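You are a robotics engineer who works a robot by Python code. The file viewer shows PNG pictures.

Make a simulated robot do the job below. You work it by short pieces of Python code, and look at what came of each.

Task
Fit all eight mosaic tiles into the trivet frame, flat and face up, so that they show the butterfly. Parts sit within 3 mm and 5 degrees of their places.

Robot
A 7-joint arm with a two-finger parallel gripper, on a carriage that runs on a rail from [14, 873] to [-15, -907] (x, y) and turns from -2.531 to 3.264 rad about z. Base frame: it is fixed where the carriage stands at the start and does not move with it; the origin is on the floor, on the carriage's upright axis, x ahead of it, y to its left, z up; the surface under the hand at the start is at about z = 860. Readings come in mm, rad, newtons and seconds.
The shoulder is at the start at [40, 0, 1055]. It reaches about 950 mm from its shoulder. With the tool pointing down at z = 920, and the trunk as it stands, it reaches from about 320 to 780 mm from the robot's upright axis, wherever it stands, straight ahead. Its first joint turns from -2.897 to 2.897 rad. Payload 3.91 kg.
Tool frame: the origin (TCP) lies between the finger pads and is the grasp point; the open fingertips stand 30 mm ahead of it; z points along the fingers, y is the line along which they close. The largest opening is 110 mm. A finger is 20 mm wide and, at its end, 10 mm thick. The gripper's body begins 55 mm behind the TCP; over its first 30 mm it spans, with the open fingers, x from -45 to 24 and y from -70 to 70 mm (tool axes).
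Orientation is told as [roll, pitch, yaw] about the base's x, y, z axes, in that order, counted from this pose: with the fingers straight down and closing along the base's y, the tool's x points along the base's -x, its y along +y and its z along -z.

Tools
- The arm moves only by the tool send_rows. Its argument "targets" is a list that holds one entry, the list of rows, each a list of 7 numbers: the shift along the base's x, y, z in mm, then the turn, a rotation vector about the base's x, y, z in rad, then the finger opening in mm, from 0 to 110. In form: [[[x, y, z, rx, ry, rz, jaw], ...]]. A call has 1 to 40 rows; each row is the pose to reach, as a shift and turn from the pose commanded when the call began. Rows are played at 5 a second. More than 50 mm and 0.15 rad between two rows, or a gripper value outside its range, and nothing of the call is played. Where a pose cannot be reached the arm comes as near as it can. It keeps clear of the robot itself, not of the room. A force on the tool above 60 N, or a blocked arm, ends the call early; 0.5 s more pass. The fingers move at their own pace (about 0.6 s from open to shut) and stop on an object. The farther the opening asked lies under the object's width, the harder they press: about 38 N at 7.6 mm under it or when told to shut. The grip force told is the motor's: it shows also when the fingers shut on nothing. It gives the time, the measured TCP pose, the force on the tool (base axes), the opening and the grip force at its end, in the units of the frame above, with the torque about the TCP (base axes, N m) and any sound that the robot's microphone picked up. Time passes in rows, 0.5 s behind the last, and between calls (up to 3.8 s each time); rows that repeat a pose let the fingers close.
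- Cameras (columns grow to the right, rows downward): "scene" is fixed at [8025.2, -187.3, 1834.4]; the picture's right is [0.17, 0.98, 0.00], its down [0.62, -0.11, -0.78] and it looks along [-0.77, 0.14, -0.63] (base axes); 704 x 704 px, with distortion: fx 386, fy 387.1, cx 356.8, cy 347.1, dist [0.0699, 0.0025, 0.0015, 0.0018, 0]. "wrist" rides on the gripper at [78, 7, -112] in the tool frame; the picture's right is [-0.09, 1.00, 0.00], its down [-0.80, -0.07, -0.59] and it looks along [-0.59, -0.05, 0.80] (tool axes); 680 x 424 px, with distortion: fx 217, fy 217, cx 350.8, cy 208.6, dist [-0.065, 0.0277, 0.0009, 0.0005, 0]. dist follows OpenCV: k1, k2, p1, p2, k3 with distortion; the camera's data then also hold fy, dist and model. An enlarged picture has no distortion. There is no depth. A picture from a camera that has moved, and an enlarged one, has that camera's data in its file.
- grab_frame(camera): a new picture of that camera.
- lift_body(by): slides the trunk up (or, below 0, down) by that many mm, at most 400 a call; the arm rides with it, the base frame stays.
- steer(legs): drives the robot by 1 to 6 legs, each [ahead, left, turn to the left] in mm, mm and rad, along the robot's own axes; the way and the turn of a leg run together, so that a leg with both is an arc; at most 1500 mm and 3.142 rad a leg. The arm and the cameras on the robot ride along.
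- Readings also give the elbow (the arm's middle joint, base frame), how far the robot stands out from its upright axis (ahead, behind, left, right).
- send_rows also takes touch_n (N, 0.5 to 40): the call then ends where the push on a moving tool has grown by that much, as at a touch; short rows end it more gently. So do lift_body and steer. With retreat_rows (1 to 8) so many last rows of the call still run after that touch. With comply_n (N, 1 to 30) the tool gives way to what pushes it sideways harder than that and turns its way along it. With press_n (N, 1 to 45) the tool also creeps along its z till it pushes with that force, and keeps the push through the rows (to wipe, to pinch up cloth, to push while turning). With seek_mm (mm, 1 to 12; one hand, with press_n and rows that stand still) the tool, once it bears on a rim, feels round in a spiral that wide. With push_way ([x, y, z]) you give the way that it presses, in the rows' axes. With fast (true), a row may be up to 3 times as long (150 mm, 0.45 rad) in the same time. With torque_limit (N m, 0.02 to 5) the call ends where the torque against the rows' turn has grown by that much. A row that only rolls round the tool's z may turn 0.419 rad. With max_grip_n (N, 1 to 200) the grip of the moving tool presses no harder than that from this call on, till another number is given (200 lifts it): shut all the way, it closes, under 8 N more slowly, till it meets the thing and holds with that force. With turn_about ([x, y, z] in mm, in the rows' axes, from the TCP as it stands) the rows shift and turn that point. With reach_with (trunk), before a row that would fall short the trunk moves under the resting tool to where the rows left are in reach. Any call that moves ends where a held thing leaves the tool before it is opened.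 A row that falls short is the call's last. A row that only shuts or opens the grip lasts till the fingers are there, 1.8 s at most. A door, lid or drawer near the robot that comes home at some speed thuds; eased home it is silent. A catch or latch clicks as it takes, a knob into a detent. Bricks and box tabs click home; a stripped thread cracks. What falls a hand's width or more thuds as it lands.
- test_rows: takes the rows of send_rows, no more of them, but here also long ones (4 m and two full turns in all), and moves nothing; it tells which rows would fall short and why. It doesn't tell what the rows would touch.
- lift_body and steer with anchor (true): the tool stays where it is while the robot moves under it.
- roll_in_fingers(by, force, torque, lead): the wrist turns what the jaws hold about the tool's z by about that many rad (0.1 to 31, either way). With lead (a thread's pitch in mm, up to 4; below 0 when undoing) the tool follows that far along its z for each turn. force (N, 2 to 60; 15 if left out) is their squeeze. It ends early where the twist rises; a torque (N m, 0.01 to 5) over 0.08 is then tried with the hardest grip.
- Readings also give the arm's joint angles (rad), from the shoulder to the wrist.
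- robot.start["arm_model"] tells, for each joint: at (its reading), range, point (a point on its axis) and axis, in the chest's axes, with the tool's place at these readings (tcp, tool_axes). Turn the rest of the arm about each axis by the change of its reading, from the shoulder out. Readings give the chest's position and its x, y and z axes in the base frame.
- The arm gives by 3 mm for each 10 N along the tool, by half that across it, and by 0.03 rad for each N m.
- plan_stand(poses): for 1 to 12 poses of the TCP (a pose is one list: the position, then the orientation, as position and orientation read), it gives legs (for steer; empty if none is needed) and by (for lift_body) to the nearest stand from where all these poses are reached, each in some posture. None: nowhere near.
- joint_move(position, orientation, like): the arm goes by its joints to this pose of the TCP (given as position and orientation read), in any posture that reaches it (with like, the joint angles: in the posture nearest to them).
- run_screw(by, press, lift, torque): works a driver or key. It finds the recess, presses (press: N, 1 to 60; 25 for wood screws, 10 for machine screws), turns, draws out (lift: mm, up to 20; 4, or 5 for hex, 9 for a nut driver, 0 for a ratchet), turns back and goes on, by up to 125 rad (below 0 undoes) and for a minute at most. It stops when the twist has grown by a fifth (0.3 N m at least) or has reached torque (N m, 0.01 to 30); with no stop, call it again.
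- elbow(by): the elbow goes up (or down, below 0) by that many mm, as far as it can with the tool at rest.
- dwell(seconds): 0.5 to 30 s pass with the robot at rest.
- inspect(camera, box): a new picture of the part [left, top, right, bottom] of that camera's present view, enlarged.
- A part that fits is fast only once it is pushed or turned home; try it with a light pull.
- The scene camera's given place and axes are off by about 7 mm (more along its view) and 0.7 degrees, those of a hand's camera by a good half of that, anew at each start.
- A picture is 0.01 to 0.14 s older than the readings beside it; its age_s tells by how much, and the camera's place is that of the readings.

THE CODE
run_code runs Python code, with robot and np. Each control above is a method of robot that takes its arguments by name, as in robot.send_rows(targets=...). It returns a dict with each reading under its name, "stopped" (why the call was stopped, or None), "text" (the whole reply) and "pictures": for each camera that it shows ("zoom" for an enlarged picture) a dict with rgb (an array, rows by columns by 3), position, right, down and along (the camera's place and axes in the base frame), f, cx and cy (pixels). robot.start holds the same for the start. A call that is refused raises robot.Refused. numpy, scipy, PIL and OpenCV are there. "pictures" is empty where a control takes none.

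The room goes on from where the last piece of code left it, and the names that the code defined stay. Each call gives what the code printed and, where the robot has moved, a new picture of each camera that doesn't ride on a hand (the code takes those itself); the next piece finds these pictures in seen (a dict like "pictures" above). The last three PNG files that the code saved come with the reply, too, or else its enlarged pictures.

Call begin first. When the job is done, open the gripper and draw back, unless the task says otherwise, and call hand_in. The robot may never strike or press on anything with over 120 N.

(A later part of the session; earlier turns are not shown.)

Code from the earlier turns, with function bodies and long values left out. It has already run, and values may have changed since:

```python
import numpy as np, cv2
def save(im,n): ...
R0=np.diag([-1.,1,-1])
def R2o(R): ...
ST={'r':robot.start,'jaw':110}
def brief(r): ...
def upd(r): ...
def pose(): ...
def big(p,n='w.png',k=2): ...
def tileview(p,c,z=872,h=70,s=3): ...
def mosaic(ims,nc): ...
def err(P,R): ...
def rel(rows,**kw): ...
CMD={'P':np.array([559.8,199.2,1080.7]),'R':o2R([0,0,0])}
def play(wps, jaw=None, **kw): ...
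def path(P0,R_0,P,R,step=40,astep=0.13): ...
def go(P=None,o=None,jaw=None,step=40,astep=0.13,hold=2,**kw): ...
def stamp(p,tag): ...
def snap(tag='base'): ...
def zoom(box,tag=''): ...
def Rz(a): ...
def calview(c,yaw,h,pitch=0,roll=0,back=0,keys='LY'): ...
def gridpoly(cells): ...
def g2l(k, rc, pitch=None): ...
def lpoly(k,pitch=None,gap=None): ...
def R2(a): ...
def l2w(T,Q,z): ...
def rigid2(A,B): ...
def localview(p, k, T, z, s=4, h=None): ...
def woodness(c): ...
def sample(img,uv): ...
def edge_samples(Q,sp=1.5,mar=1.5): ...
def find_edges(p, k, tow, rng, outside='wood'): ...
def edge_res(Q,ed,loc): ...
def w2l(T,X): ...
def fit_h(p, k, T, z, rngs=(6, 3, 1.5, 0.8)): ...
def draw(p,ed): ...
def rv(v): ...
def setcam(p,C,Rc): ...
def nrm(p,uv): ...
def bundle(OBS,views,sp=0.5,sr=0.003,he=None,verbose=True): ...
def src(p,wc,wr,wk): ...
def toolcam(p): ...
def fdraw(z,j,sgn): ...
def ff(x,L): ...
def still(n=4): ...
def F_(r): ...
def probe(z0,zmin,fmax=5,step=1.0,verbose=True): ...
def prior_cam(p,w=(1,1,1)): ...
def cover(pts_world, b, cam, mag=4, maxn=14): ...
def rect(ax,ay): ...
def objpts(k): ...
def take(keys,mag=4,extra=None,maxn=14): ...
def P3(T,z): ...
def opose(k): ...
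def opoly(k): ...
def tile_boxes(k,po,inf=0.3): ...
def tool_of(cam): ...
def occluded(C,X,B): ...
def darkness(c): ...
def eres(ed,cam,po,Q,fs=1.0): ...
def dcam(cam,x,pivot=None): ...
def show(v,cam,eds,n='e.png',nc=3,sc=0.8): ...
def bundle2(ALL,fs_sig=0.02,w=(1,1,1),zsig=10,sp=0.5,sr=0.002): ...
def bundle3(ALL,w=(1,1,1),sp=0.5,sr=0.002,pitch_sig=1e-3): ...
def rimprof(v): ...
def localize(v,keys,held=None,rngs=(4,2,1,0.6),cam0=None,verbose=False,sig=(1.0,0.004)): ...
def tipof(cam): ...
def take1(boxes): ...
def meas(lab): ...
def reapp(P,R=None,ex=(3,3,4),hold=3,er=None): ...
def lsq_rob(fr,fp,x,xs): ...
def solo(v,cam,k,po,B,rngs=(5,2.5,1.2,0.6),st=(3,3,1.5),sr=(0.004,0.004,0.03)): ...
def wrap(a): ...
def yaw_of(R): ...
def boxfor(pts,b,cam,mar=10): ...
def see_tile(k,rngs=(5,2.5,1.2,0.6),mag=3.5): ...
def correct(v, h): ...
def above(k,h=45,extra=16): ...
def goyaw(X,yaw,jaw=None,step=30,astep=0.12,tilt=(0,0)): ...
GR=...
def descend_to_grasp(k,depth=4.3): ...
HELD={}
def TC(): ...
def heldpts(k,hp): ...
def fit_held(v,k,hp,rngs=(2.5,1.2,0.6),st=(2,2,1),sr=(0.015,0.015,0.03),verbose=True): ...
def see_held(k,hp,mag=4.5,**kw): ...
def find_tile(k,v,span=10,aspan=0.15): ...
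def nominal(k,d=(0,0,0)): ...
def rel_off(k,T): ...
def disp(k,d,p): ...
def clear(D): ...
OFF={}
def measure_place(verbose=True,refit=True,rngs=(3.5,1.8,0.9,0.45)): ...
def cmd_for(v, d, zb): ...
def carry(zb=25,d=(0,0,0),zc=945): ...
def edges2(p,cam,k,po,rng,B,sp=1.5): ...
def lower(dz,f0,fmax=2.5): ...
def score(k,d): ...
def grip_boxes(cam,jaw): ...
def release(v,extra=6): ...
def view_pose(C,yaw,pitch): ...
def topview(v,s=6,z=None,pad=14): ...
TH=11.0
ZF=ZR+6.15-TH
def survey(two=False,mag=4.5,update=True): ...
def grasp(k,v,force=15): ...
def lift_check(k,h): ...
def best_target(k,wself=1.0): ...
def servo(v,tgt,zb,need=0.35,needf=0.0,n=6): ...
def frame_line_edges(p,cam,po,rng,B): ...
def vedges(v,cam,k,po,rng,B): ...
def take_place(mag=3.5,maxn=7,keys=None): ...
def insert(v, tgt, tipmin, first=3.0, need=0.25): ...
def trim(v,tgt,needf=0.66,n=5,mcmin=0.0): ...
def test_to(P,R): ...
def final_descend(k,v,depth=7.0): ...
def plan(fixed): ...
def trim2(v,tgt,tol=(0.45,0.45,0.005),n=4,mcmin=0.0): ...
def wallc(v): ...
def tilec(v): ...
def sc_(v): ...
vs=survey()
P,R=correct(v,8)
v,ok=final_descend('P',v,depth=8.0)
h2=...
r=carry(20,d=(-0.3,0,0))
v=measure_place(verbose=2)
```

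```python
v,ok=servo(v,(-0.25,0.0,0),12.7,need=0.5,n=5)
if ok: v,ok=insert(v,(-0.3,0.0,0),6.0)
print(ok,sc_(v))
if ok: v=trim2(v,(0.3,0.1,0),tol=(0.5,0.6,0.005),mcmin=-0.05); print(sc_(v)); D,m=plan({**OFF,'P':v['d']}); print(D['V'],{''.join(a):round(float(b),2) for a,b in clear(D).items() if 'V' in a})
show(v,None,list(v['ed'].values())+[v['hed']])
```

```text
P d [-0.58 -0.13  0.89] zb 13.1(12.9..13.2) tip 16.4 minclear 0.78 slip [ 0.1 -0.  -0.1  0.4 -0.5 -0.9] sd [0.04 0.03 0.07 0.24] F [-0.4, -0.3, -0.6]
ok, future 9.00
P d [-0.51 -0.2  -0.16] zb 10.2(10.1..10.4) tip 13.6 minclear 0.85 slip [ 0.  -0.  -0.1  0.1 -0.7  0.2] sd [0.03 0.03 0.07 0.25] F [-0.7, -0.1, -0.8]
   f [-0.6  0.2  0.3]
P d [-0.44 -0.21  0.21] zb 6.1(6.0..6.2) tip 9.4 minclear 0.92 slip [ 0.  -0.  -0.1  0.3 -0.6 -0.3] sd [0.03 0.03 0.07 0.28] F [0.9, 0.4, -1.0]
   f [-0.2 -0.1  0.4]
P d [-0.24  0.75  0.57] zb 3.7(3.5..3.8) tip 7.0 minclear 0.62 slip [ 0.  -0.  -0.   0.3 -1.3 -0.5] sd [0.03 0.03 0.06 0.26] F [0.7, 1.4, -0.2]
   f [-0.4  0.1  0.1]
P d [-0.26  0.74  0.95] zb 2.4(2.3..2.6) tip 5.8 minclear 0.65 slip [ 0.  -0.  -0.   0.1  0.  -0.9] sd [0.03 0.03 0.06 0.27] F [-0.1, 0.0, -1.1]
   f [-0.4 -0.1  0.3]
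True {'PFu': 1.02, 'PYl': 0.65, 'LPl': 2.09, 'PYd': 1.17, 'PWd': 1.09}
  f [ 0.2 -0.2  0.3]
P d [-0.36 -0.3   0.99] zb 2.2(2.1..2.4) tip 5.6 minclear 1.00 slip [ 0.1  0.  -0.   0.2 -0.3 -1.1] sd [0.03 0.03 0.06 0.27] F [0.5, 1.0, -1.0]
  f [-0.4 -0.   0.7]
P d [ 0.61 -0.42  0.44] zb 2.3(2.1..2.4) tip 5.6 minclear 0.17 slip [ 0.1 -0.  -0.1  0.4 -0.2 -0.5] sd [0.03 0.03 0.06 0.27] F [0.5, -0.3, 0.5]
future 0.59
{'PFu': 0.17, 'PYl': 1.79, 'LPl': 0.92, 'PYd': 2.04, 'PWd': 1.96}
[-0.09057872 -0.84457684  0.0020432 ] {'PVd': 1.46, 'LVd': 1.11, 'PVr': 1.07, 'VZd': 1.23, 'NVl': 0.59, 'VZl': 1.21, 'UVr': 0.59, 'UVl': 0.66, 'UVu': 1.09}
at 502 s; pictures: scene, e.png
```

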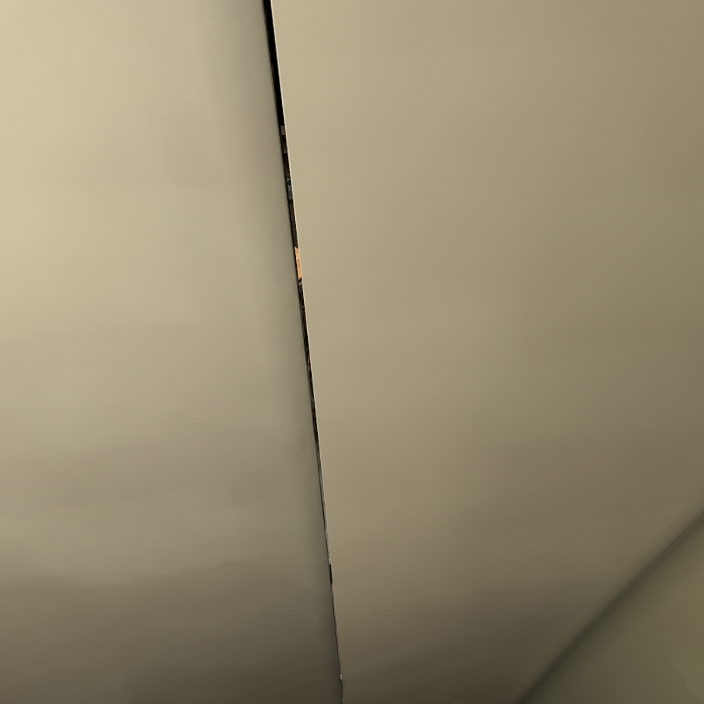

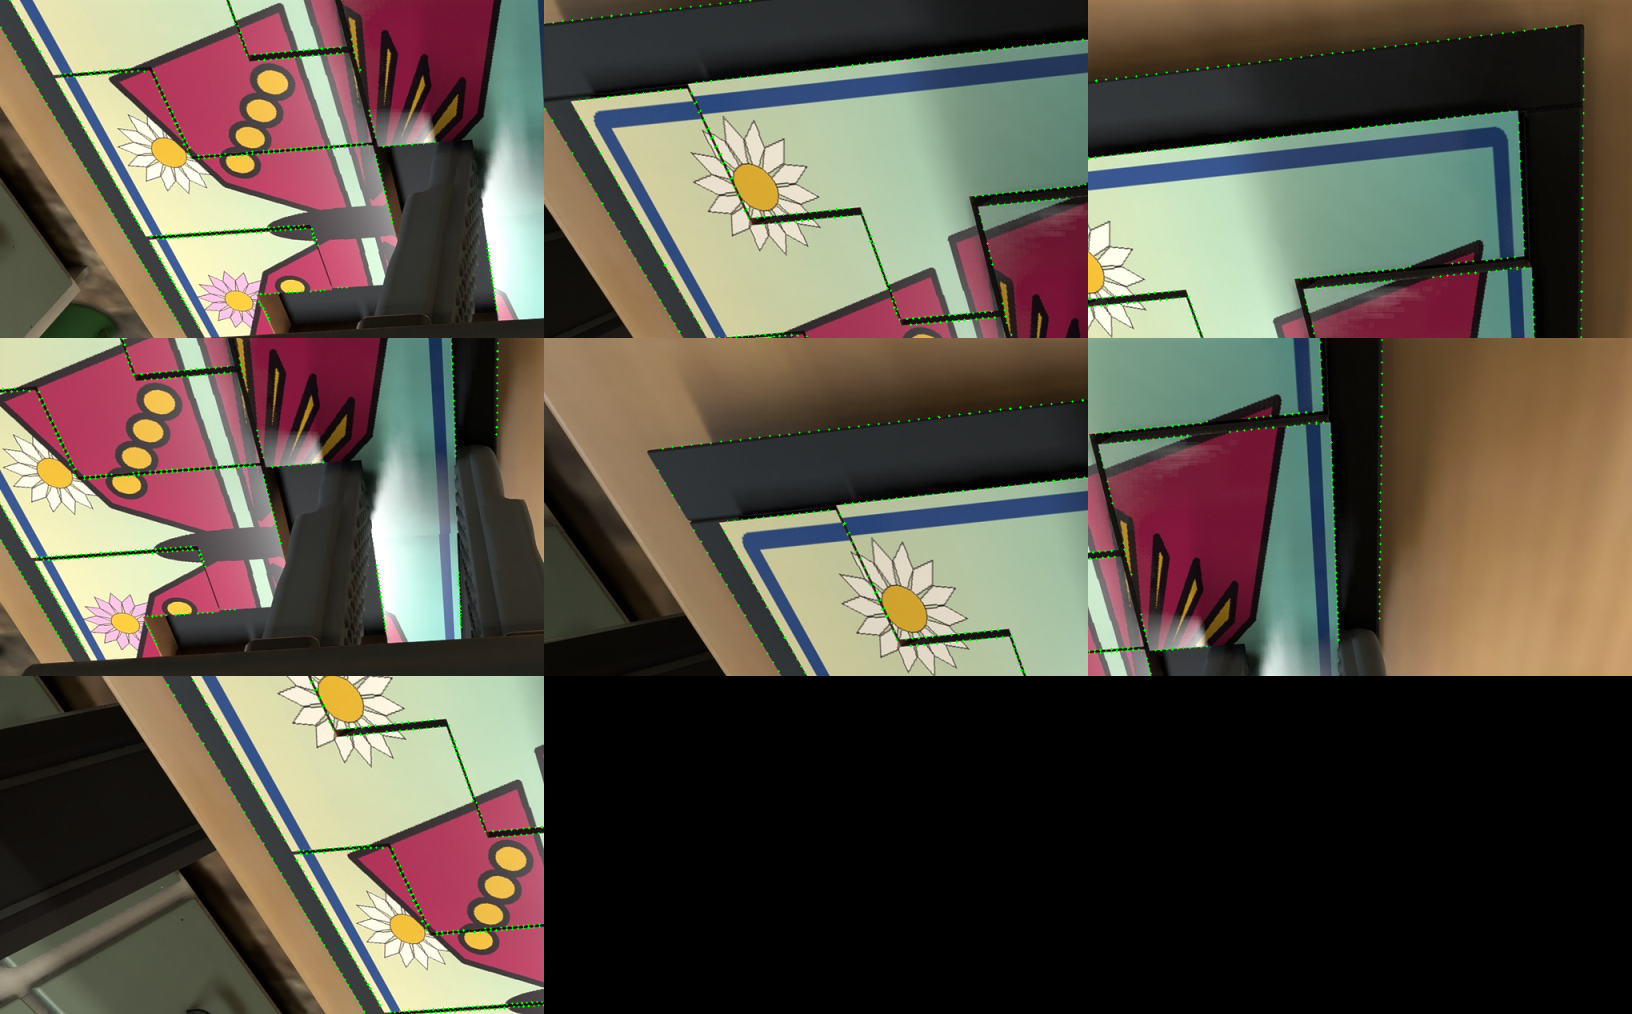

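```python
release(v); vs=survey(); save(topview(vs[0]),'top.png')
go([620,150,985],[0,0,0],jaw=40)
GR['V']=((2.52,5.5),0,24.3)
above('V',h=40,extra=14); print(ST['r']['joint angles'])
v=see_tile('V'); P,R=correct(v,8); go(P,R,step=10)
v=see_tile('V',rngs=(3,1.5,0.8,0.6)); show(v,v['cam'],v['ed'].values(),sc=1.0)
```

```text
{'t': 503.5, 'pos': [505.3, 239.5, 906.8], 'o': [0.006, 0.001, -1.596], 'F': [-1.0, 0.2, -0.5], 'T': [-0.02, -0.01, -0.01], 'w': 30.4, 'g': 0.0, 'stop': None} []
{'F': (603, 603, 0.022)} dx [-0.1  -0.08 -0.25 -0.55 -0.29 -0.8 ] sd [0.12 0.18 0.05 1.05 0.83 0.24]
L n 379 379 rms 0.042 d [ 0.42 -0.67  2.47] moved [-0.01  0.01 -0.27] top-rim 6.34 tilt [ 1.6 -0.3] gb 0.004 sd [0.2  3.6  4.49]
N n 350 350 rms 0.025 d [ 0.88 -0.78 -1.93] moved [0.   0.01 0.07] top-rim 6.11 tilt [0.2 3. ] gb 0.007 sd [0.34 5.54 4.61]
U n 476 476 rms 0.025 d [-0.52 -0.87 -4.12] moved [0.   0.01 0.02] top-rim 6.19 tilt [-4.6  2.7] gb 0.005 sd [0.2  3.98 6.23]
Z n 463 463 rms 0.034 d [-0.72 -0.28 -1.02] moved [0.   0.01 0.03] top-rim 6.22 tilt [-2.4 -4.8] gb 0.004 sd [0.19 6.71 6.25]
W n 407 407 rms 0.039 d [-0.64 -0.15 -0.83] moved [0.01 0.01 0.1 ] top-rim 6.26 tilt [-2.6 -3.3] gb 0.010 sd [0.32 4.32 5.5 ]
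Y n 383 383 rms 0.052 d [-0.78  0.66  1.49] moved [0.01 0.01 0.02] top-rim 6.39 tilt [-2.4 -4.7] gb 0.004 sd [0.44 6.02 5.3 ]
P n 324 324 rms 0.057 d [ 0.64 -0.43 -0.73] moved [ 0.03 -0.01 -1.17] top-rim 6.37 tilt [2.8 0.2] gb -0.000 sd [0.25 5.58 5.22]
future clearance 0.60
{'YFu': 1.57, 'YFl': 0.06, 'PFu': 0.14, 'PYl': 1.77, 'LFu': 0.28, 'LPl': 0.88, 'LNd': 0.17, 'LFr': 0.05, 'PYd': 2.07, 'PWd': 1.99, 'LNl': 0.52, 'WZr': 0.82, 'WYl': 1.43, 'NUd': 2.21, 'NFr': -0.02, 'WYu': 0.51, 'WZd': 0.74, 'UZu': 0.33, 'UZl': 1.24, 'NUl': 0.49, 'WFd': 0.15, 'WFl': 0.92, 'ZFd': 0.06, 'UFd': 0.12, 'NFd': 1.64}
[0.264, 0.963, 0.106, 0.977, -0.096, 1.206, -0.572]
V n 149 143 rms 0.053 T [715.762  95.149   0.411] z 870.60 tip-local [-1.79 -0.72 41.34] dyaw -0.0035 tilt [0.0016 0.002 ] sdz 0.30
V n 135 132 rms 0.053 T [716.242  94.211   0.41 ] z 871.14 tip-local [-0.46  1.44  5.56] dyaw 0.0038 tilt [0.0015 0.0012] sdz 0.27
at 515 s; pictures: scene, top.png, e.png
```

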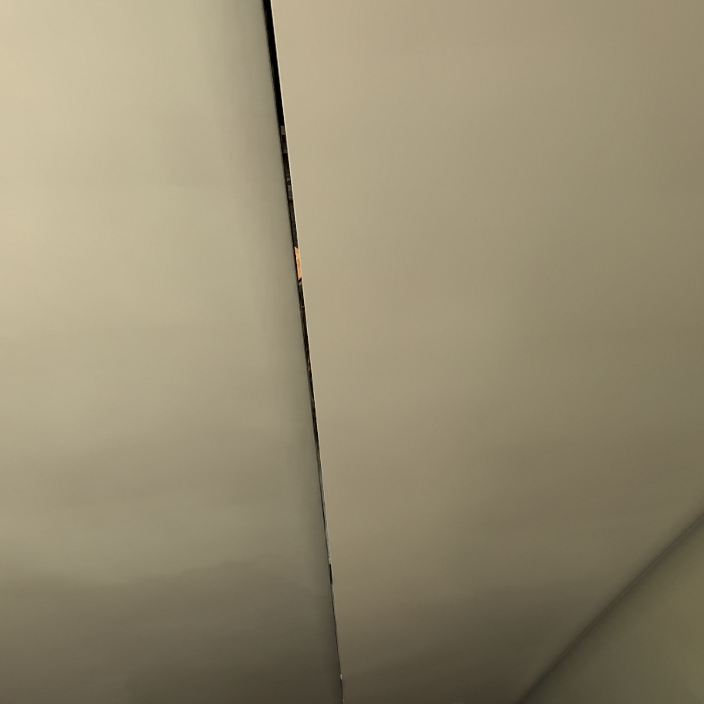

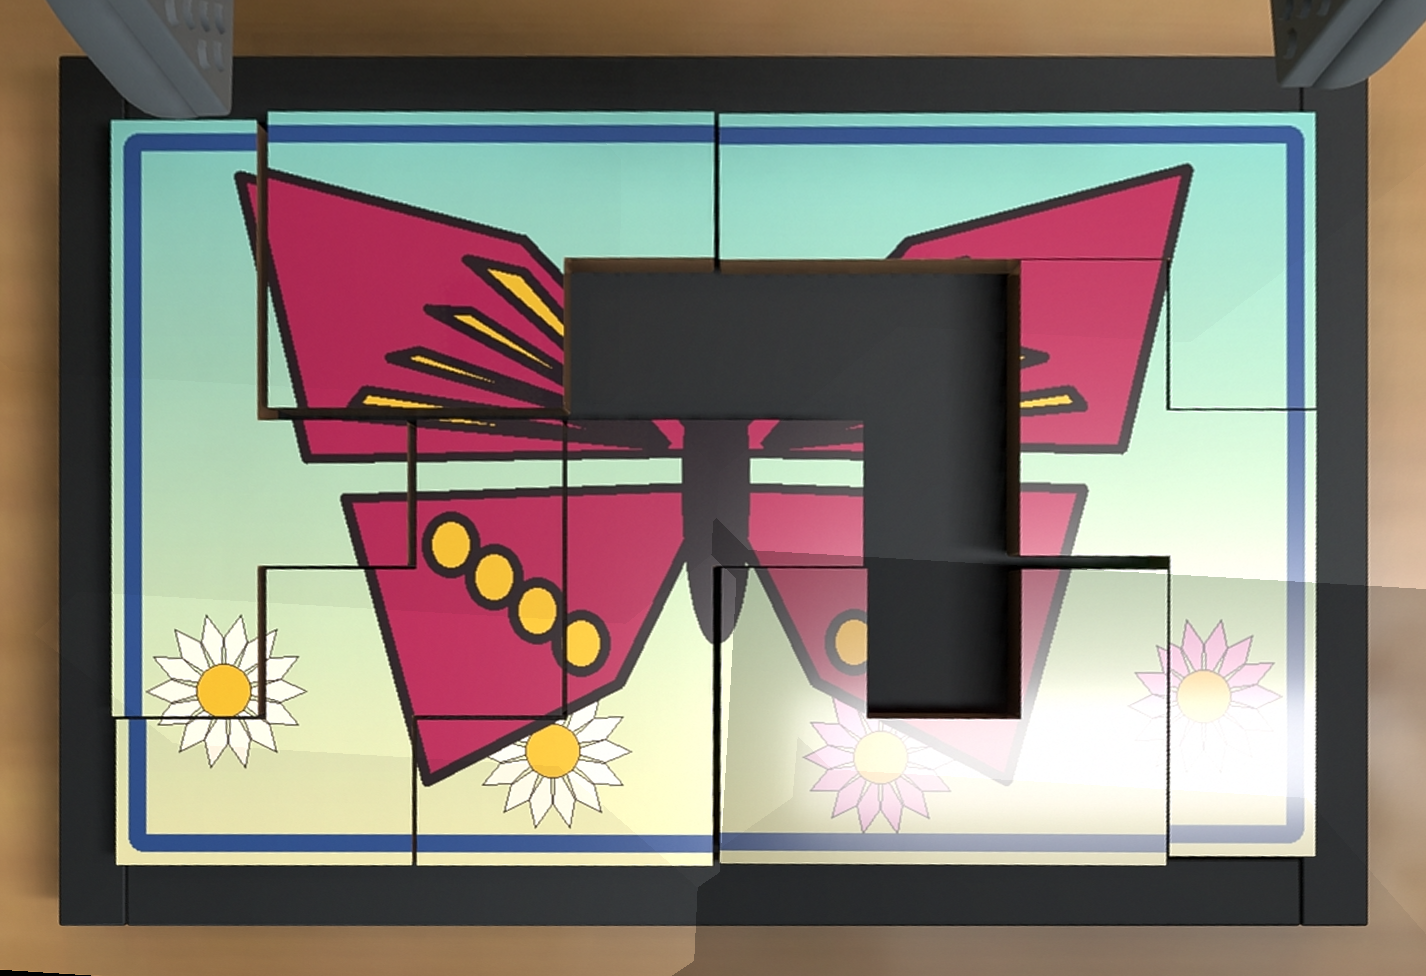

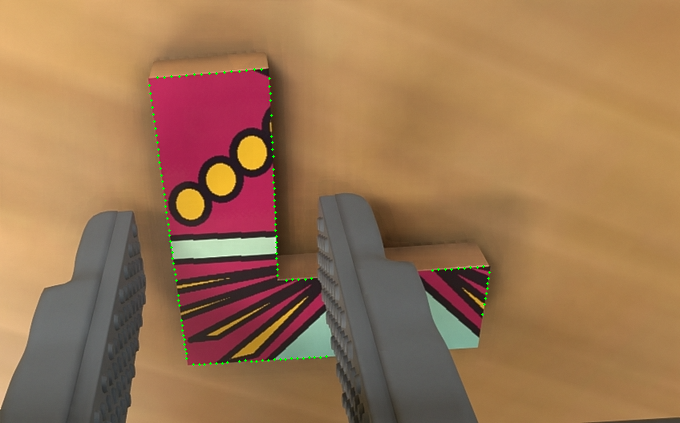

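```python
v,ok=final_descend('V',v,depth=6.9)
if ok:
    h,vv=grasp('V',v,force=15); h,vv=lift_check('V',h); show(vv,None,[vv['hed']],n='h.png',sc=1.0)
    if h is not None:
        tgt=best_target('V'); print(tgt)
        r=carry(20,d=tgt); print(brief(r))
        v=measure_place(verbose=2); print(sc_(v)); show(v,None,list(v['ed'].values())+[v['hed']])
```

```text
V n 136 134 rms 0.060 T [715.813  94.71    0.41 ] z 871.12 tip-local [ 1.01  0.34 -6.41] dyaw 0.0035 tilt [0.0017 0.0016] sdz 0.24
  F [0.2, 0.0, -0.6]
{'t': 519.9, 'pos': [712.0, 77.9, 894.5], 'o': [-0.003, 0.003, 0.415], 'F': [1.0, 0.5, -0.8], 'T': [0.01, 0.02, 0.01], 'w': 23.7, 'g': 14.5, 'stop': None}
held V n 136 133 rms 0.055 tip-local [ 0.97 -0.05 -6.43] normal [ 0.0008 -0.0044] dyaw 0.0037 gapbias 0.011 sd [0.12 0.04 0.18 2.11 2.36 1.32] w 23.7
{'t': 523.4, 'pos': [712.7, 76.8, 907.2], 'o': [-0.003, 0.003, 0.415], 'F': [-0.4, 0.5, -1.4], 'T': [-0.02, -0.02, 0.02], 'w': 23.7, 'g': 14.7, 'stop': None}
held V n 136 134 rms 0.057 tip-local [ 0.95 -0.06 -6.38] normal [ 0.0014 -0.0048] dyaw 0.0035 gapbias 0.014 sd [0.12 0.04 0.18 2.4  2.77 1.32] w 23.7
[-0.09084523 -0.83330569  0.00197626]
{'t': 529.1, 'pos': [452.5, 191.4, 924.2], 'o': [0.006, 0.001, -0.02], 'F': [0.1, 0.3, -0.5], 'T': [-0.02, 0.01, 0.01], 'w': 23.7, 'g': 14.9, 'stop': None}
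{'F': (295, 295, 0.045), 'L': (56, 56, 0.036), 'N': (163, 163, 0.045), 'U': (278, 277, 0.036), 'Z': (263, 260, 0.062), 'W': (292, 286, 0.068), 'Y': (251, 239, 0.058), 'P': (89, 82, 0.094)} dx [ 0.09 -0.22 -0.4   1.38  1.72 -1.6 ] sd [0.02 0.03 0.03 0.33 0.41 0.17]
V d [-0.98 -0.31  0.25] zb 19.1(18.7..19.5) tip 23.5 minclear 0.03 slip [ 0.  -0.1  0.  -0.1 -0.2  0.2] sd [0.02 0.03 0.03 0.17] F [0.1, 0.3, -0.5]
{'PVd': 2.29, 'LVd': 1.96, 'PVr': 0.58, 'VZd': 0.42, 'NVl': 1.16, 'VZl': 0.69, 'UVr': 0.03, 'UVl': 1.27, 'UVu': 0.2}
at 529 s; pictures: scene, h.png, e.png
```

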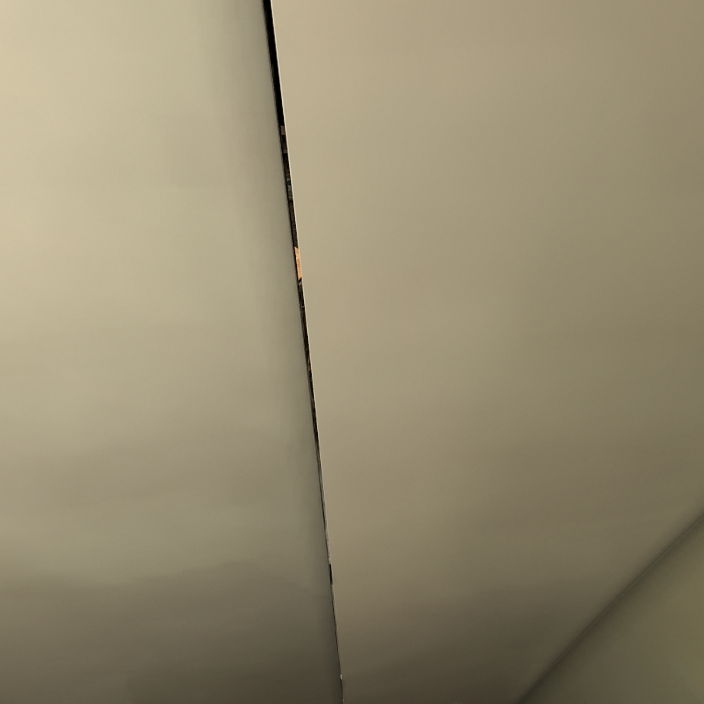

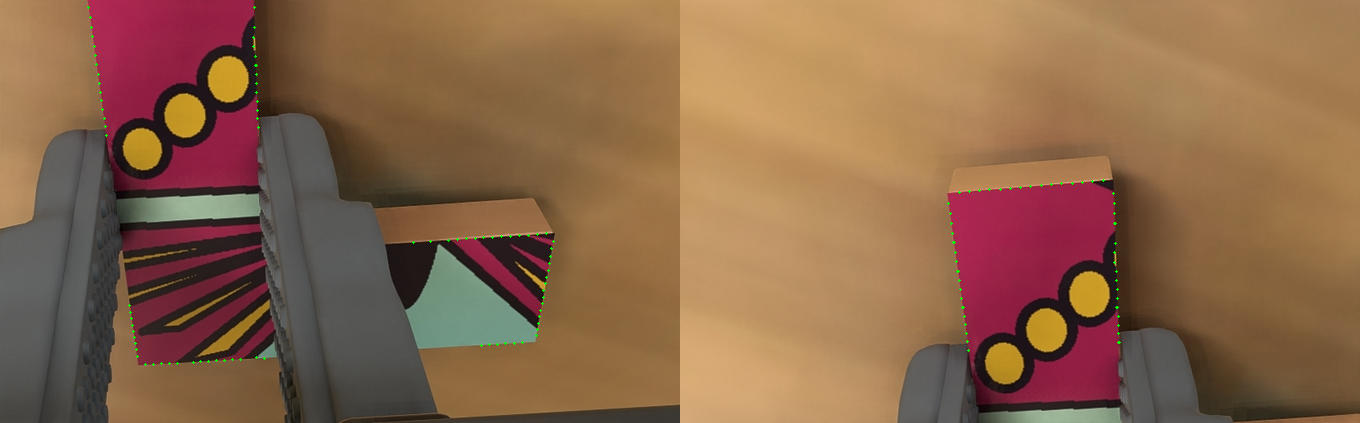

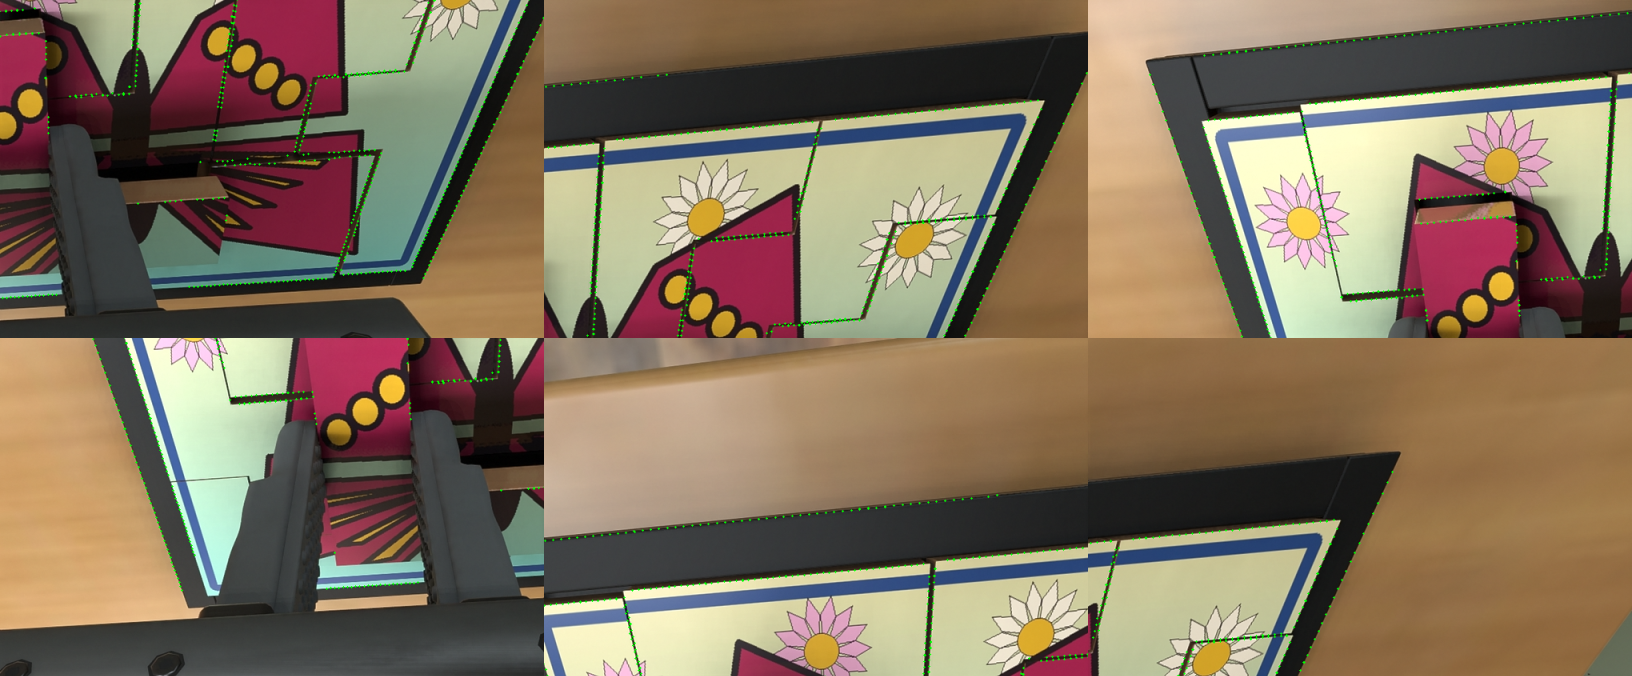

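```python
v,ok=servo(v,tgt,12.5,need=0.33,n=8); print(ok,sc_(v))
b=v['b']; z=zoom(boxfor(l2w(nominal('V'),lpoly('V'),ZF+TH+5),b,v['cam'],6)); save(cv2.resize(z['rgb'],None,fx=2,fy=2,interpolation=cv2.INTER_CUBIC),'e.png')
```

```text
V d [ 0.23 -1.48  0.67] zb 12.4(12.0..12.8) tip 16.8 minclear -0.02 slip [ 0.  -0.  -0.  -0.  -0.3 -0.2] sd [0.02 0.02 0.02 0.17] F [0.1, 0.6, -0.8]
V d [-0.1   0.15  1.22] zb 12.4(12.0..12.8) tip 16.7 minclear -0.40 slip [ 0.  -0.  -0.  -0.4 -0.5 -0.9] sd [0.02 0.02 0.02 0.18] F [0.9, -0.4, -0.5]
V d [-0.28 -0.91  0.97] zb 12.1(11.7..12.6) tip 16.5 minclear 0.54 slip [ 0.  -0.  -0.  -0.3 -0.4 -0.6] sd [0.02 0.02 0.02 0.17] F [-0.1, -0.4, -1.0]
ok, future 9.00
True {'PVd': 1.61, 'LVd': 1.28, 'PVr': 1.17, 'VZd': 1.09, 'NVl': 0.54, 'VZl': 1.3, 'UVr': 0.65, 'UVl': 0.62, 'UVu': 0.9}
at 532 s; pictures: scene, e.png
```

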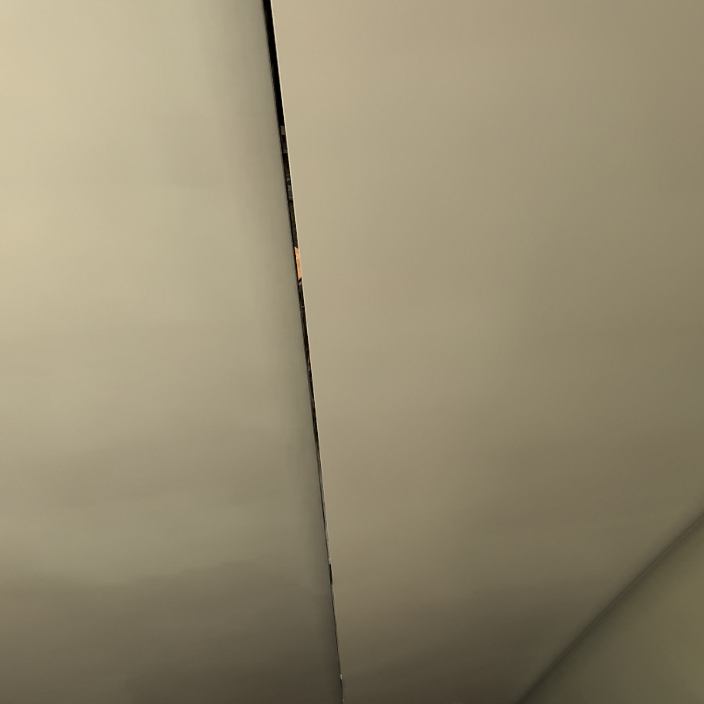

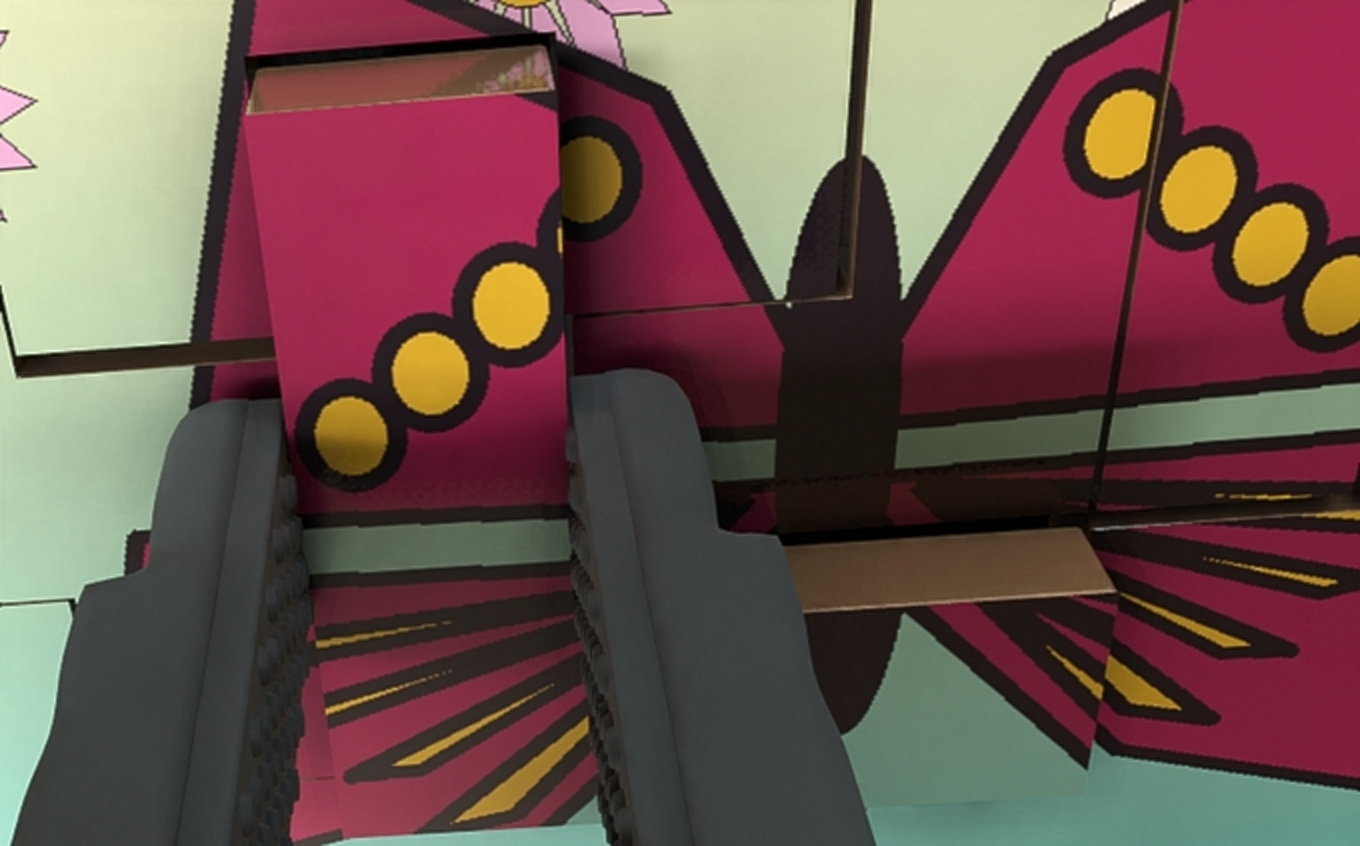

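```python
r=go(CMD['P']+[0,0,-2.2],step=1.2,hold=4); f=F_(r); print(f); v=measure_place(); print(sc_(v))
if f[2]<1.2 and abs(v['slip'][2])<0.4 and v['zhi']<10.9:
    r=go(CMD['P']+[0,0,-(v['tipz']-12.0)],step=1.2,hold=4); f=F_(r); print(f); v=measure_place(); print(sc_(v))
z=zoom(boxfor(l2w(nominal('V'),lpoly('V'),ZF+TH+5),v['b'],v['cam'],6)); save(cv2.resize(z['rgb'],None,fx=2,fy=2,interpolation=cv2.INTER_CUBIC),'e.png')
```

```text
[ 0.05  0.26 -0.37]
V d [-0.3  -0.88  1.49] zb 10.2(9.8..10.6) tip 14.5 minclear 0.56 slip [ 0.  -0.  -0.1 -0.6 -0.5 -1. ] sd [0.02 0.02 0.03 0.18] F [0.1, -0.4, -0.9]
{'PVd': 1.65, 'LVd': 1.31, 'PVr': 1.12, 'VZd': 1.04, 'NVl': 0.56, 'VZl': 1.26, 'UVr': 0.64, 'UVl': 0.63, 'UVu': 0.88}
[ 0.05  0.17 -1.25]
V d [-0.38 -0.94  0.94] zb 7.7(7.3..8.1) tip 12.0 minclear 0.52 slip [ 0.1 -0.  -0.1 -0.4 -0.6 -0.5] sd [0.02 0.02 0.03 0.18] F [0.3, 0.0, -1.2]
{'PVd': 1.71, 'LVd': 1.37, 'PVr': 1.19, 'VZd': 0.99, 'NVl': 0.52, 'VZl': 1.32, 'UVr': 0.68, 'UVl': 0.6, 'UVu': 0.8}
at 535 s; pictures: scene, e.png
```

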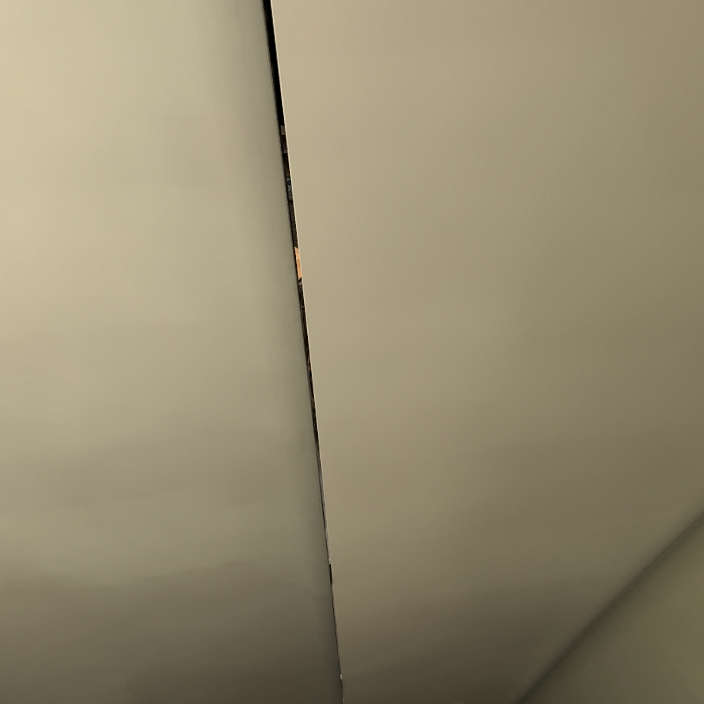

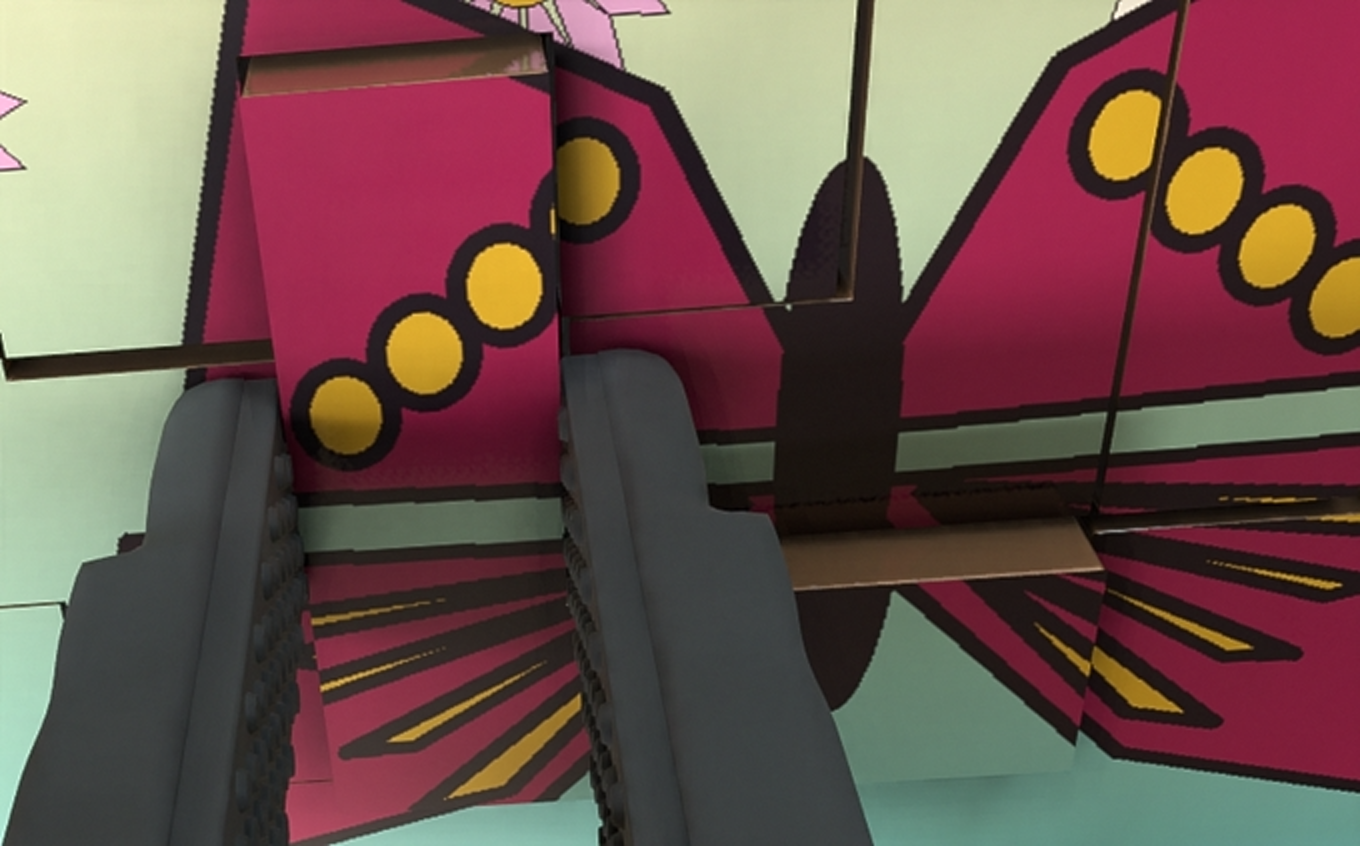

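```python
release(v); vs=survey(two=True); save(topview(vs[0]),'top.png'); save(topview(vs[1]),'top2.png')
```

```text
{'t': 536.6, 'pos': [452.6, 190.2, 912.6], 'o': [0.008, 0.002, -0.022], 'F': [-0.3, -0.7, -0.3], 'T': [0.04, 0.01, 0.01], 'w': 30.5, 'g': 0.1, 'stop': None} []
{'F': (613, 613, 0.022)} dx [ 0.06  0.12  0.09  0.47  1.26 -2.44] sd [0.12 0.19 0.05 1.07 0.84 0.25]
{'F': (655, 655, 0.025)} dx [-0.    0.08  0.01 -1.83 -0.85  1.95] sd [0.17 0.11 0.03 0.62 1.11 0.23]
L n 365 365 rms 0.037 d [ 0.41 -0.67  2.38] moved [-0.   -0.01 -0.09] top-rim 6.29 tilt [2.7 0.7] gb 0.007 sd [0.2  3.67 4.68]
L n 422 422 rms 0.022 d [ 0.42 -0.62  2.39] moved [ 0.    0.05 -0.09] top-rim 5.92 tilt [-3.1 -4.9] gb 0.001 sd [0.21 4.4  6.98]
N n 363 363 rms 0.025 d [ 0.88 -0.79 -2.08] moved [-0.   -0.01 -0.15] top-rim 6.09 tilt [1.2 2.4] gb 0.009 sd [0.33 5.31 4.43]
N n 387 387 rms 0.028 d [ 0.84 -0.74 -2.55] moved [-0.04  0.04 -0.63] top-rim 5.92 tilt [ 1.9 -2.7] gb 0.003 sd [ 0.3  11.59  5.55]
U n 472 472 rms 0.025 d [-0.53 -0.88 -4.13] moved [-0.01 -0.01 -0.01] top-rim 6.15 tilt [-4.3  3.2] gb 0.003 sd [0.2  4.09 6.28]
U n 454 454 rms 0.031 d [-0.57 -0.89 -3.66] moved [-0.05 -0.02  0.46] top-rim 6.16 tilt [ 4.3 -0.3] gb 0.009 sd [0.19 4.16 5.47]
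Z n 488 488 rms 0.034 d [-0.73 -0.29 -1.14] moved [-0.   -0.01 -0.12] top-rim 6.28 tilt [-4.5 -3.5] gb 0.007 sd [0.18 6.64 5.9 ]
Z n 393 392 rms 0.074 d [-0.8 -0.3 -0.9] moved [-0.08 -0.02  0.12] top-rim 6.32 tilt [ 2.4 -1.4] gb 0.007 sd [0.28 4.18 4.77]
W n 417 416 rms 0.035 d [-0.65 -0.15 -0.9 ] moved [-0.   -0.01 -0.07] top-rim 6.18 tilt [-2.6 -4. ] gb 0.010 sd [0.31 4.25 5.44]
W n 247 244 rms 0.089 d [-0.75 -0.13 -0.07] moved [-0.1   0.01  0.77] top-rim 6.45 tilt [ 0.6 -2.9] gb 0.004 sd [0.46 3.47 4.76]
Y n 377 377 rms 0.052 d [-0.78  0.66  1.6 ] moved [-0.01  0.    0.12] top-rim 6.36 tilt [-2.6 -6.4] gb 0.006 sd [0.37 5.82 4.43]
Y n 189 189 rms 0.072 d [-0.8   0.7   1.87] moved [-0.02  0.03  0.38] top-rim 6.31 tilt [ -0.6 -10.2] gb 0.003 sd [0.32 4.17 3.58]
P n 284 283 rms 0.041 d [ 0.63 -0.44 -0.5 ] moved [-0.   -0.01  0.22] top-rim 6.38 tilt [ 3.4 -1.5] gb 0.000 sd [0.25 5.04 5.25]
P n 324 323 rms 0.060 d [ 0.62 -0.4  -0.38] moved [-0.02  0.03  0.35] top-rim 6.37 tilt [-0.5 -1.5] gb -0.003 sd [0.38 4.   5.37]
V n 403 403 rms 0.032 d [-0.52 -0.82 -0.44] moved [-0.14  0.12 -1.38] top-rim 6.27 tilt [3.2 0.3] gb 0.004 sd [0.2  5.19 5.85]
V n 541 540 rms 0.045 d [-0.53 -0.79 -0.35] moved [-0.16  0.15 -1.29] top-rim 6.29 tilt [-6.   3.1] gb 0.005 sd [0.22 5.17 9.16]
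{'YFu': 1.58, 'YFl': 0.03, 'PFu': 0.16, 'PYl': 1.79, 'PVd': 1.82, 'LVd': 1.5, 'LFu': 0.28, 'LPl': 0.88, 'LNd': 0.18, 'LFr': 0.08, 'PYd': 2.06, 'PWd': 2.03, 'PVr': 1.1, 'VZd': 0.95, 'NVl': 0.66, 'LNl': 0.49, 'WZr': 0.83, 'WYl': 1.44, 'VZl': 1.17, 'NUd': 2.22, 'NFr': -0.01, 'WYu': 0.56, 'WZd': 0.73, 'UZu': 0.33, 'UVr': 0.51, 'UZl': 1.24, 'UVl': 0.81, 'NUl': 0.47, 'WFd': 0.1, 'WFl': 0.93, 'ZFd': 0.02, 'UFd': 0.11, 'UVu': 0.68, 'NFd': 1.6}
at 544 s; pictures: scene, top.png, top2.png
```

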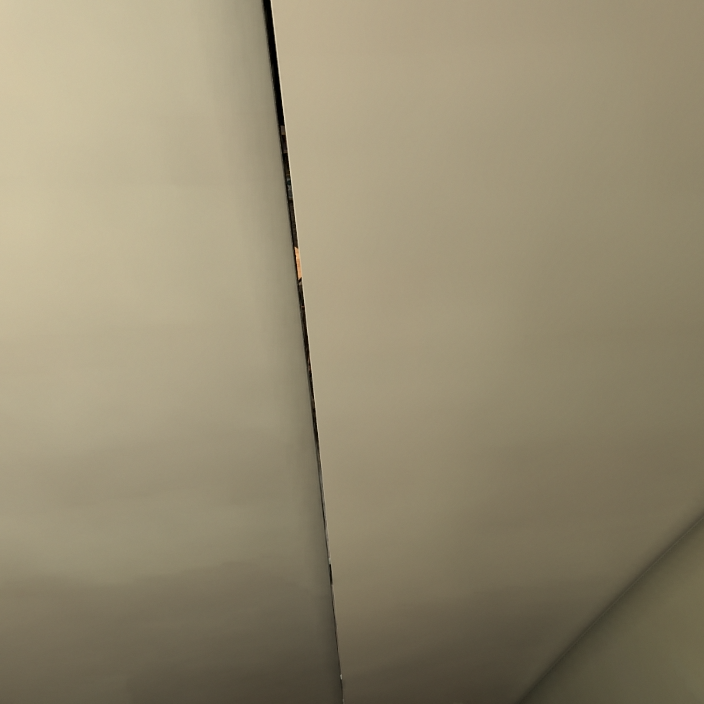

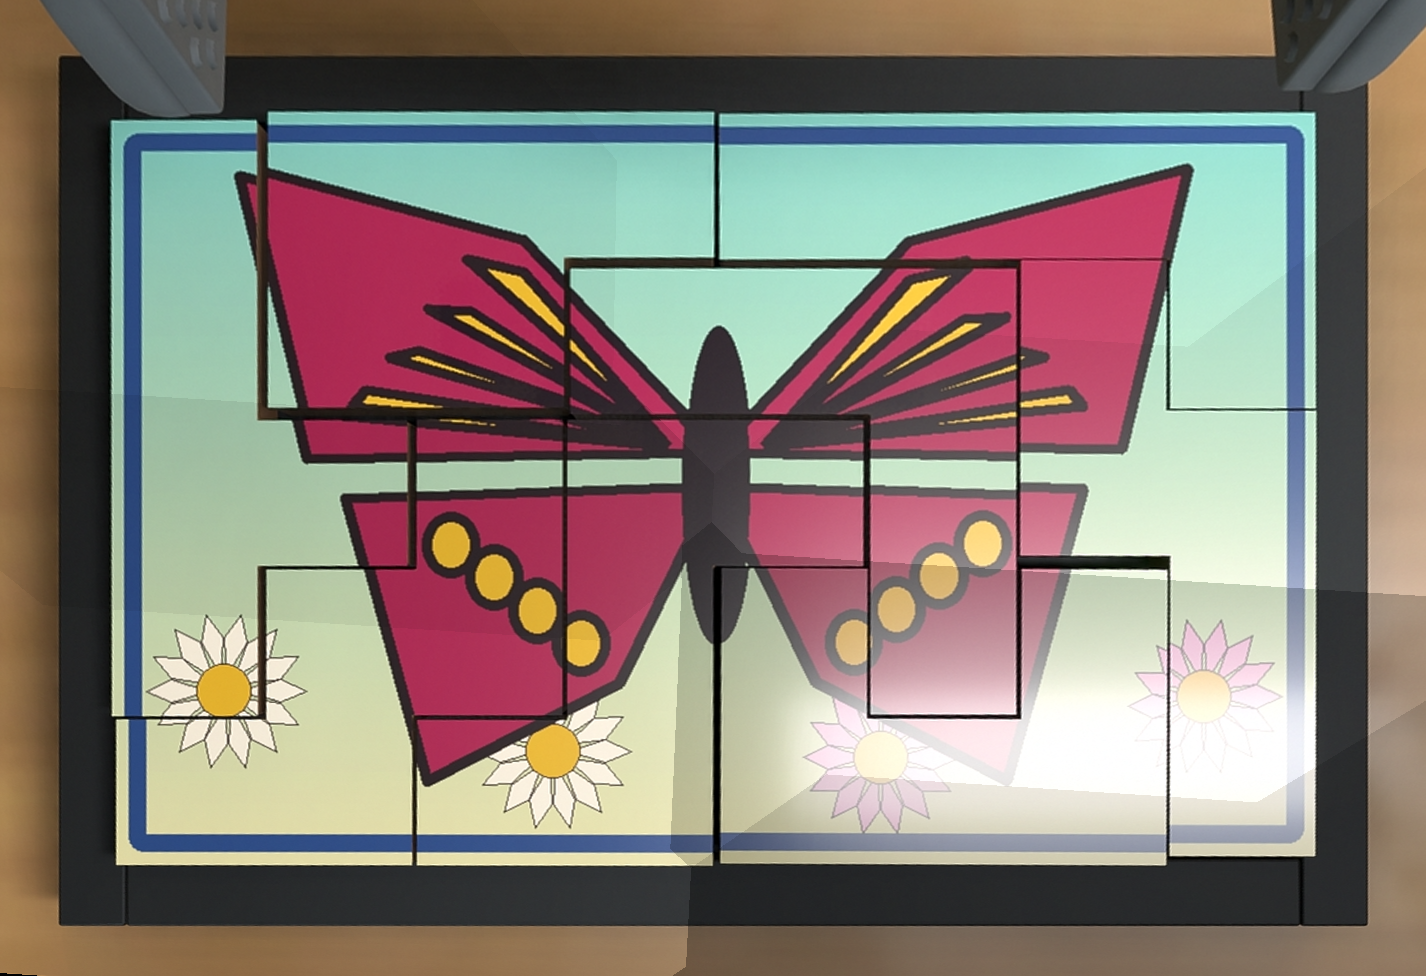

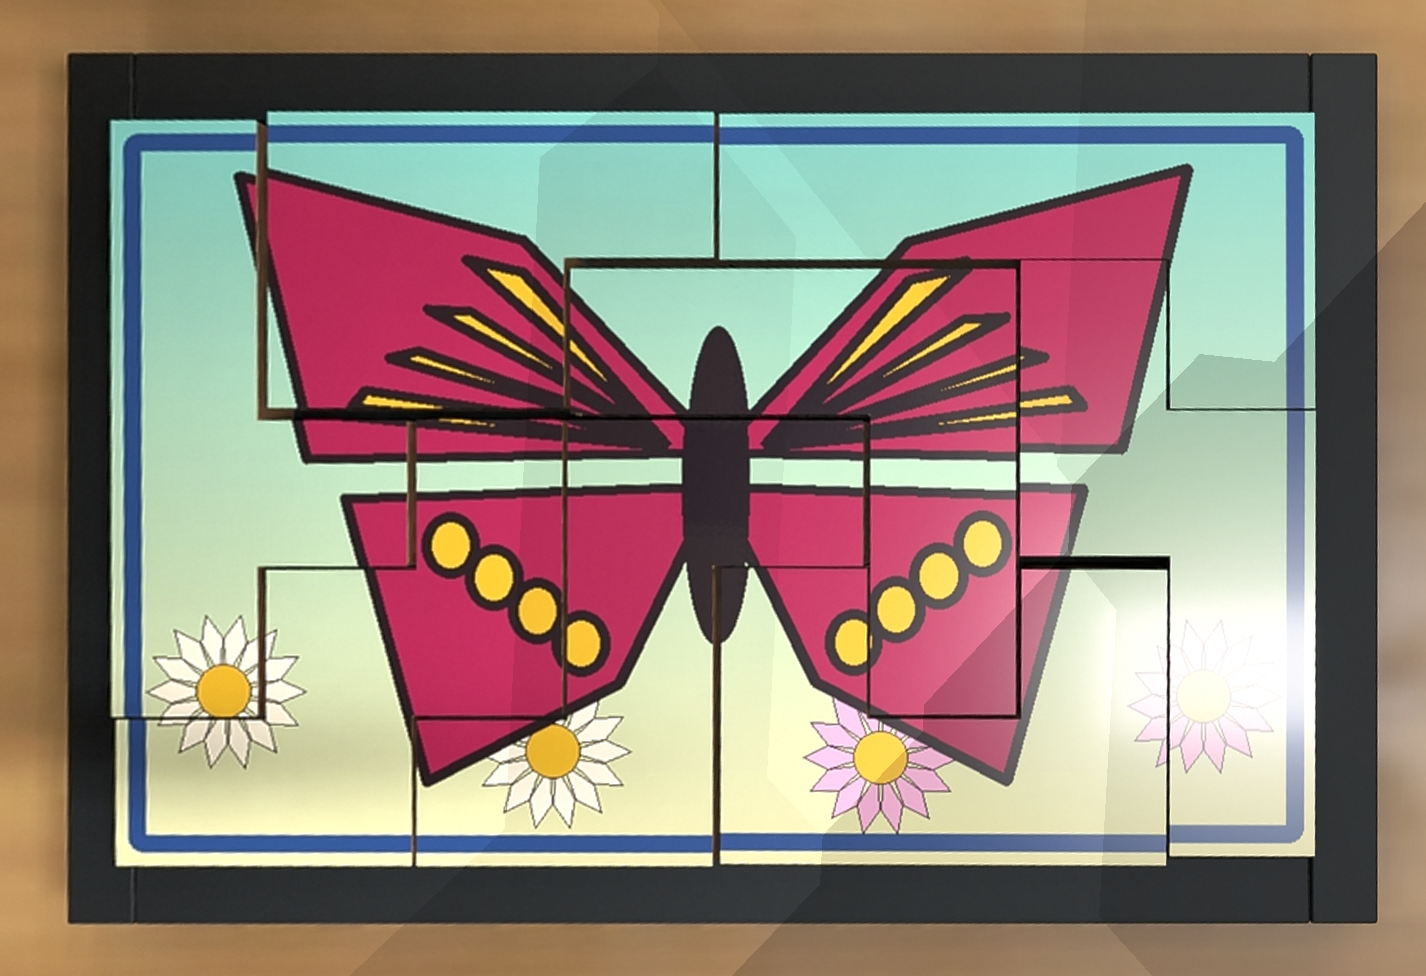

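```python
go([470,200,1120],Rz(0.7)@R0,jaw=110); r=go([450,150,1125],[0,0,0],jaw=110); print(brief(r))
upd(robot.dwell(seconds=2)); b=snap(); big(b)
```

```text
{'t': 547.5, 'pos': [449.7, 149.6, 1125.1], 'o': [0.007, -0.001, 0.003], 'F': [-0.2, 0.0, 0.8], 'T': [0.02, 0.02, -0.04], 'w': 109.8, 'g': 0.0, 'stop': None}
at 550 s; pictures: scene, w.png
```

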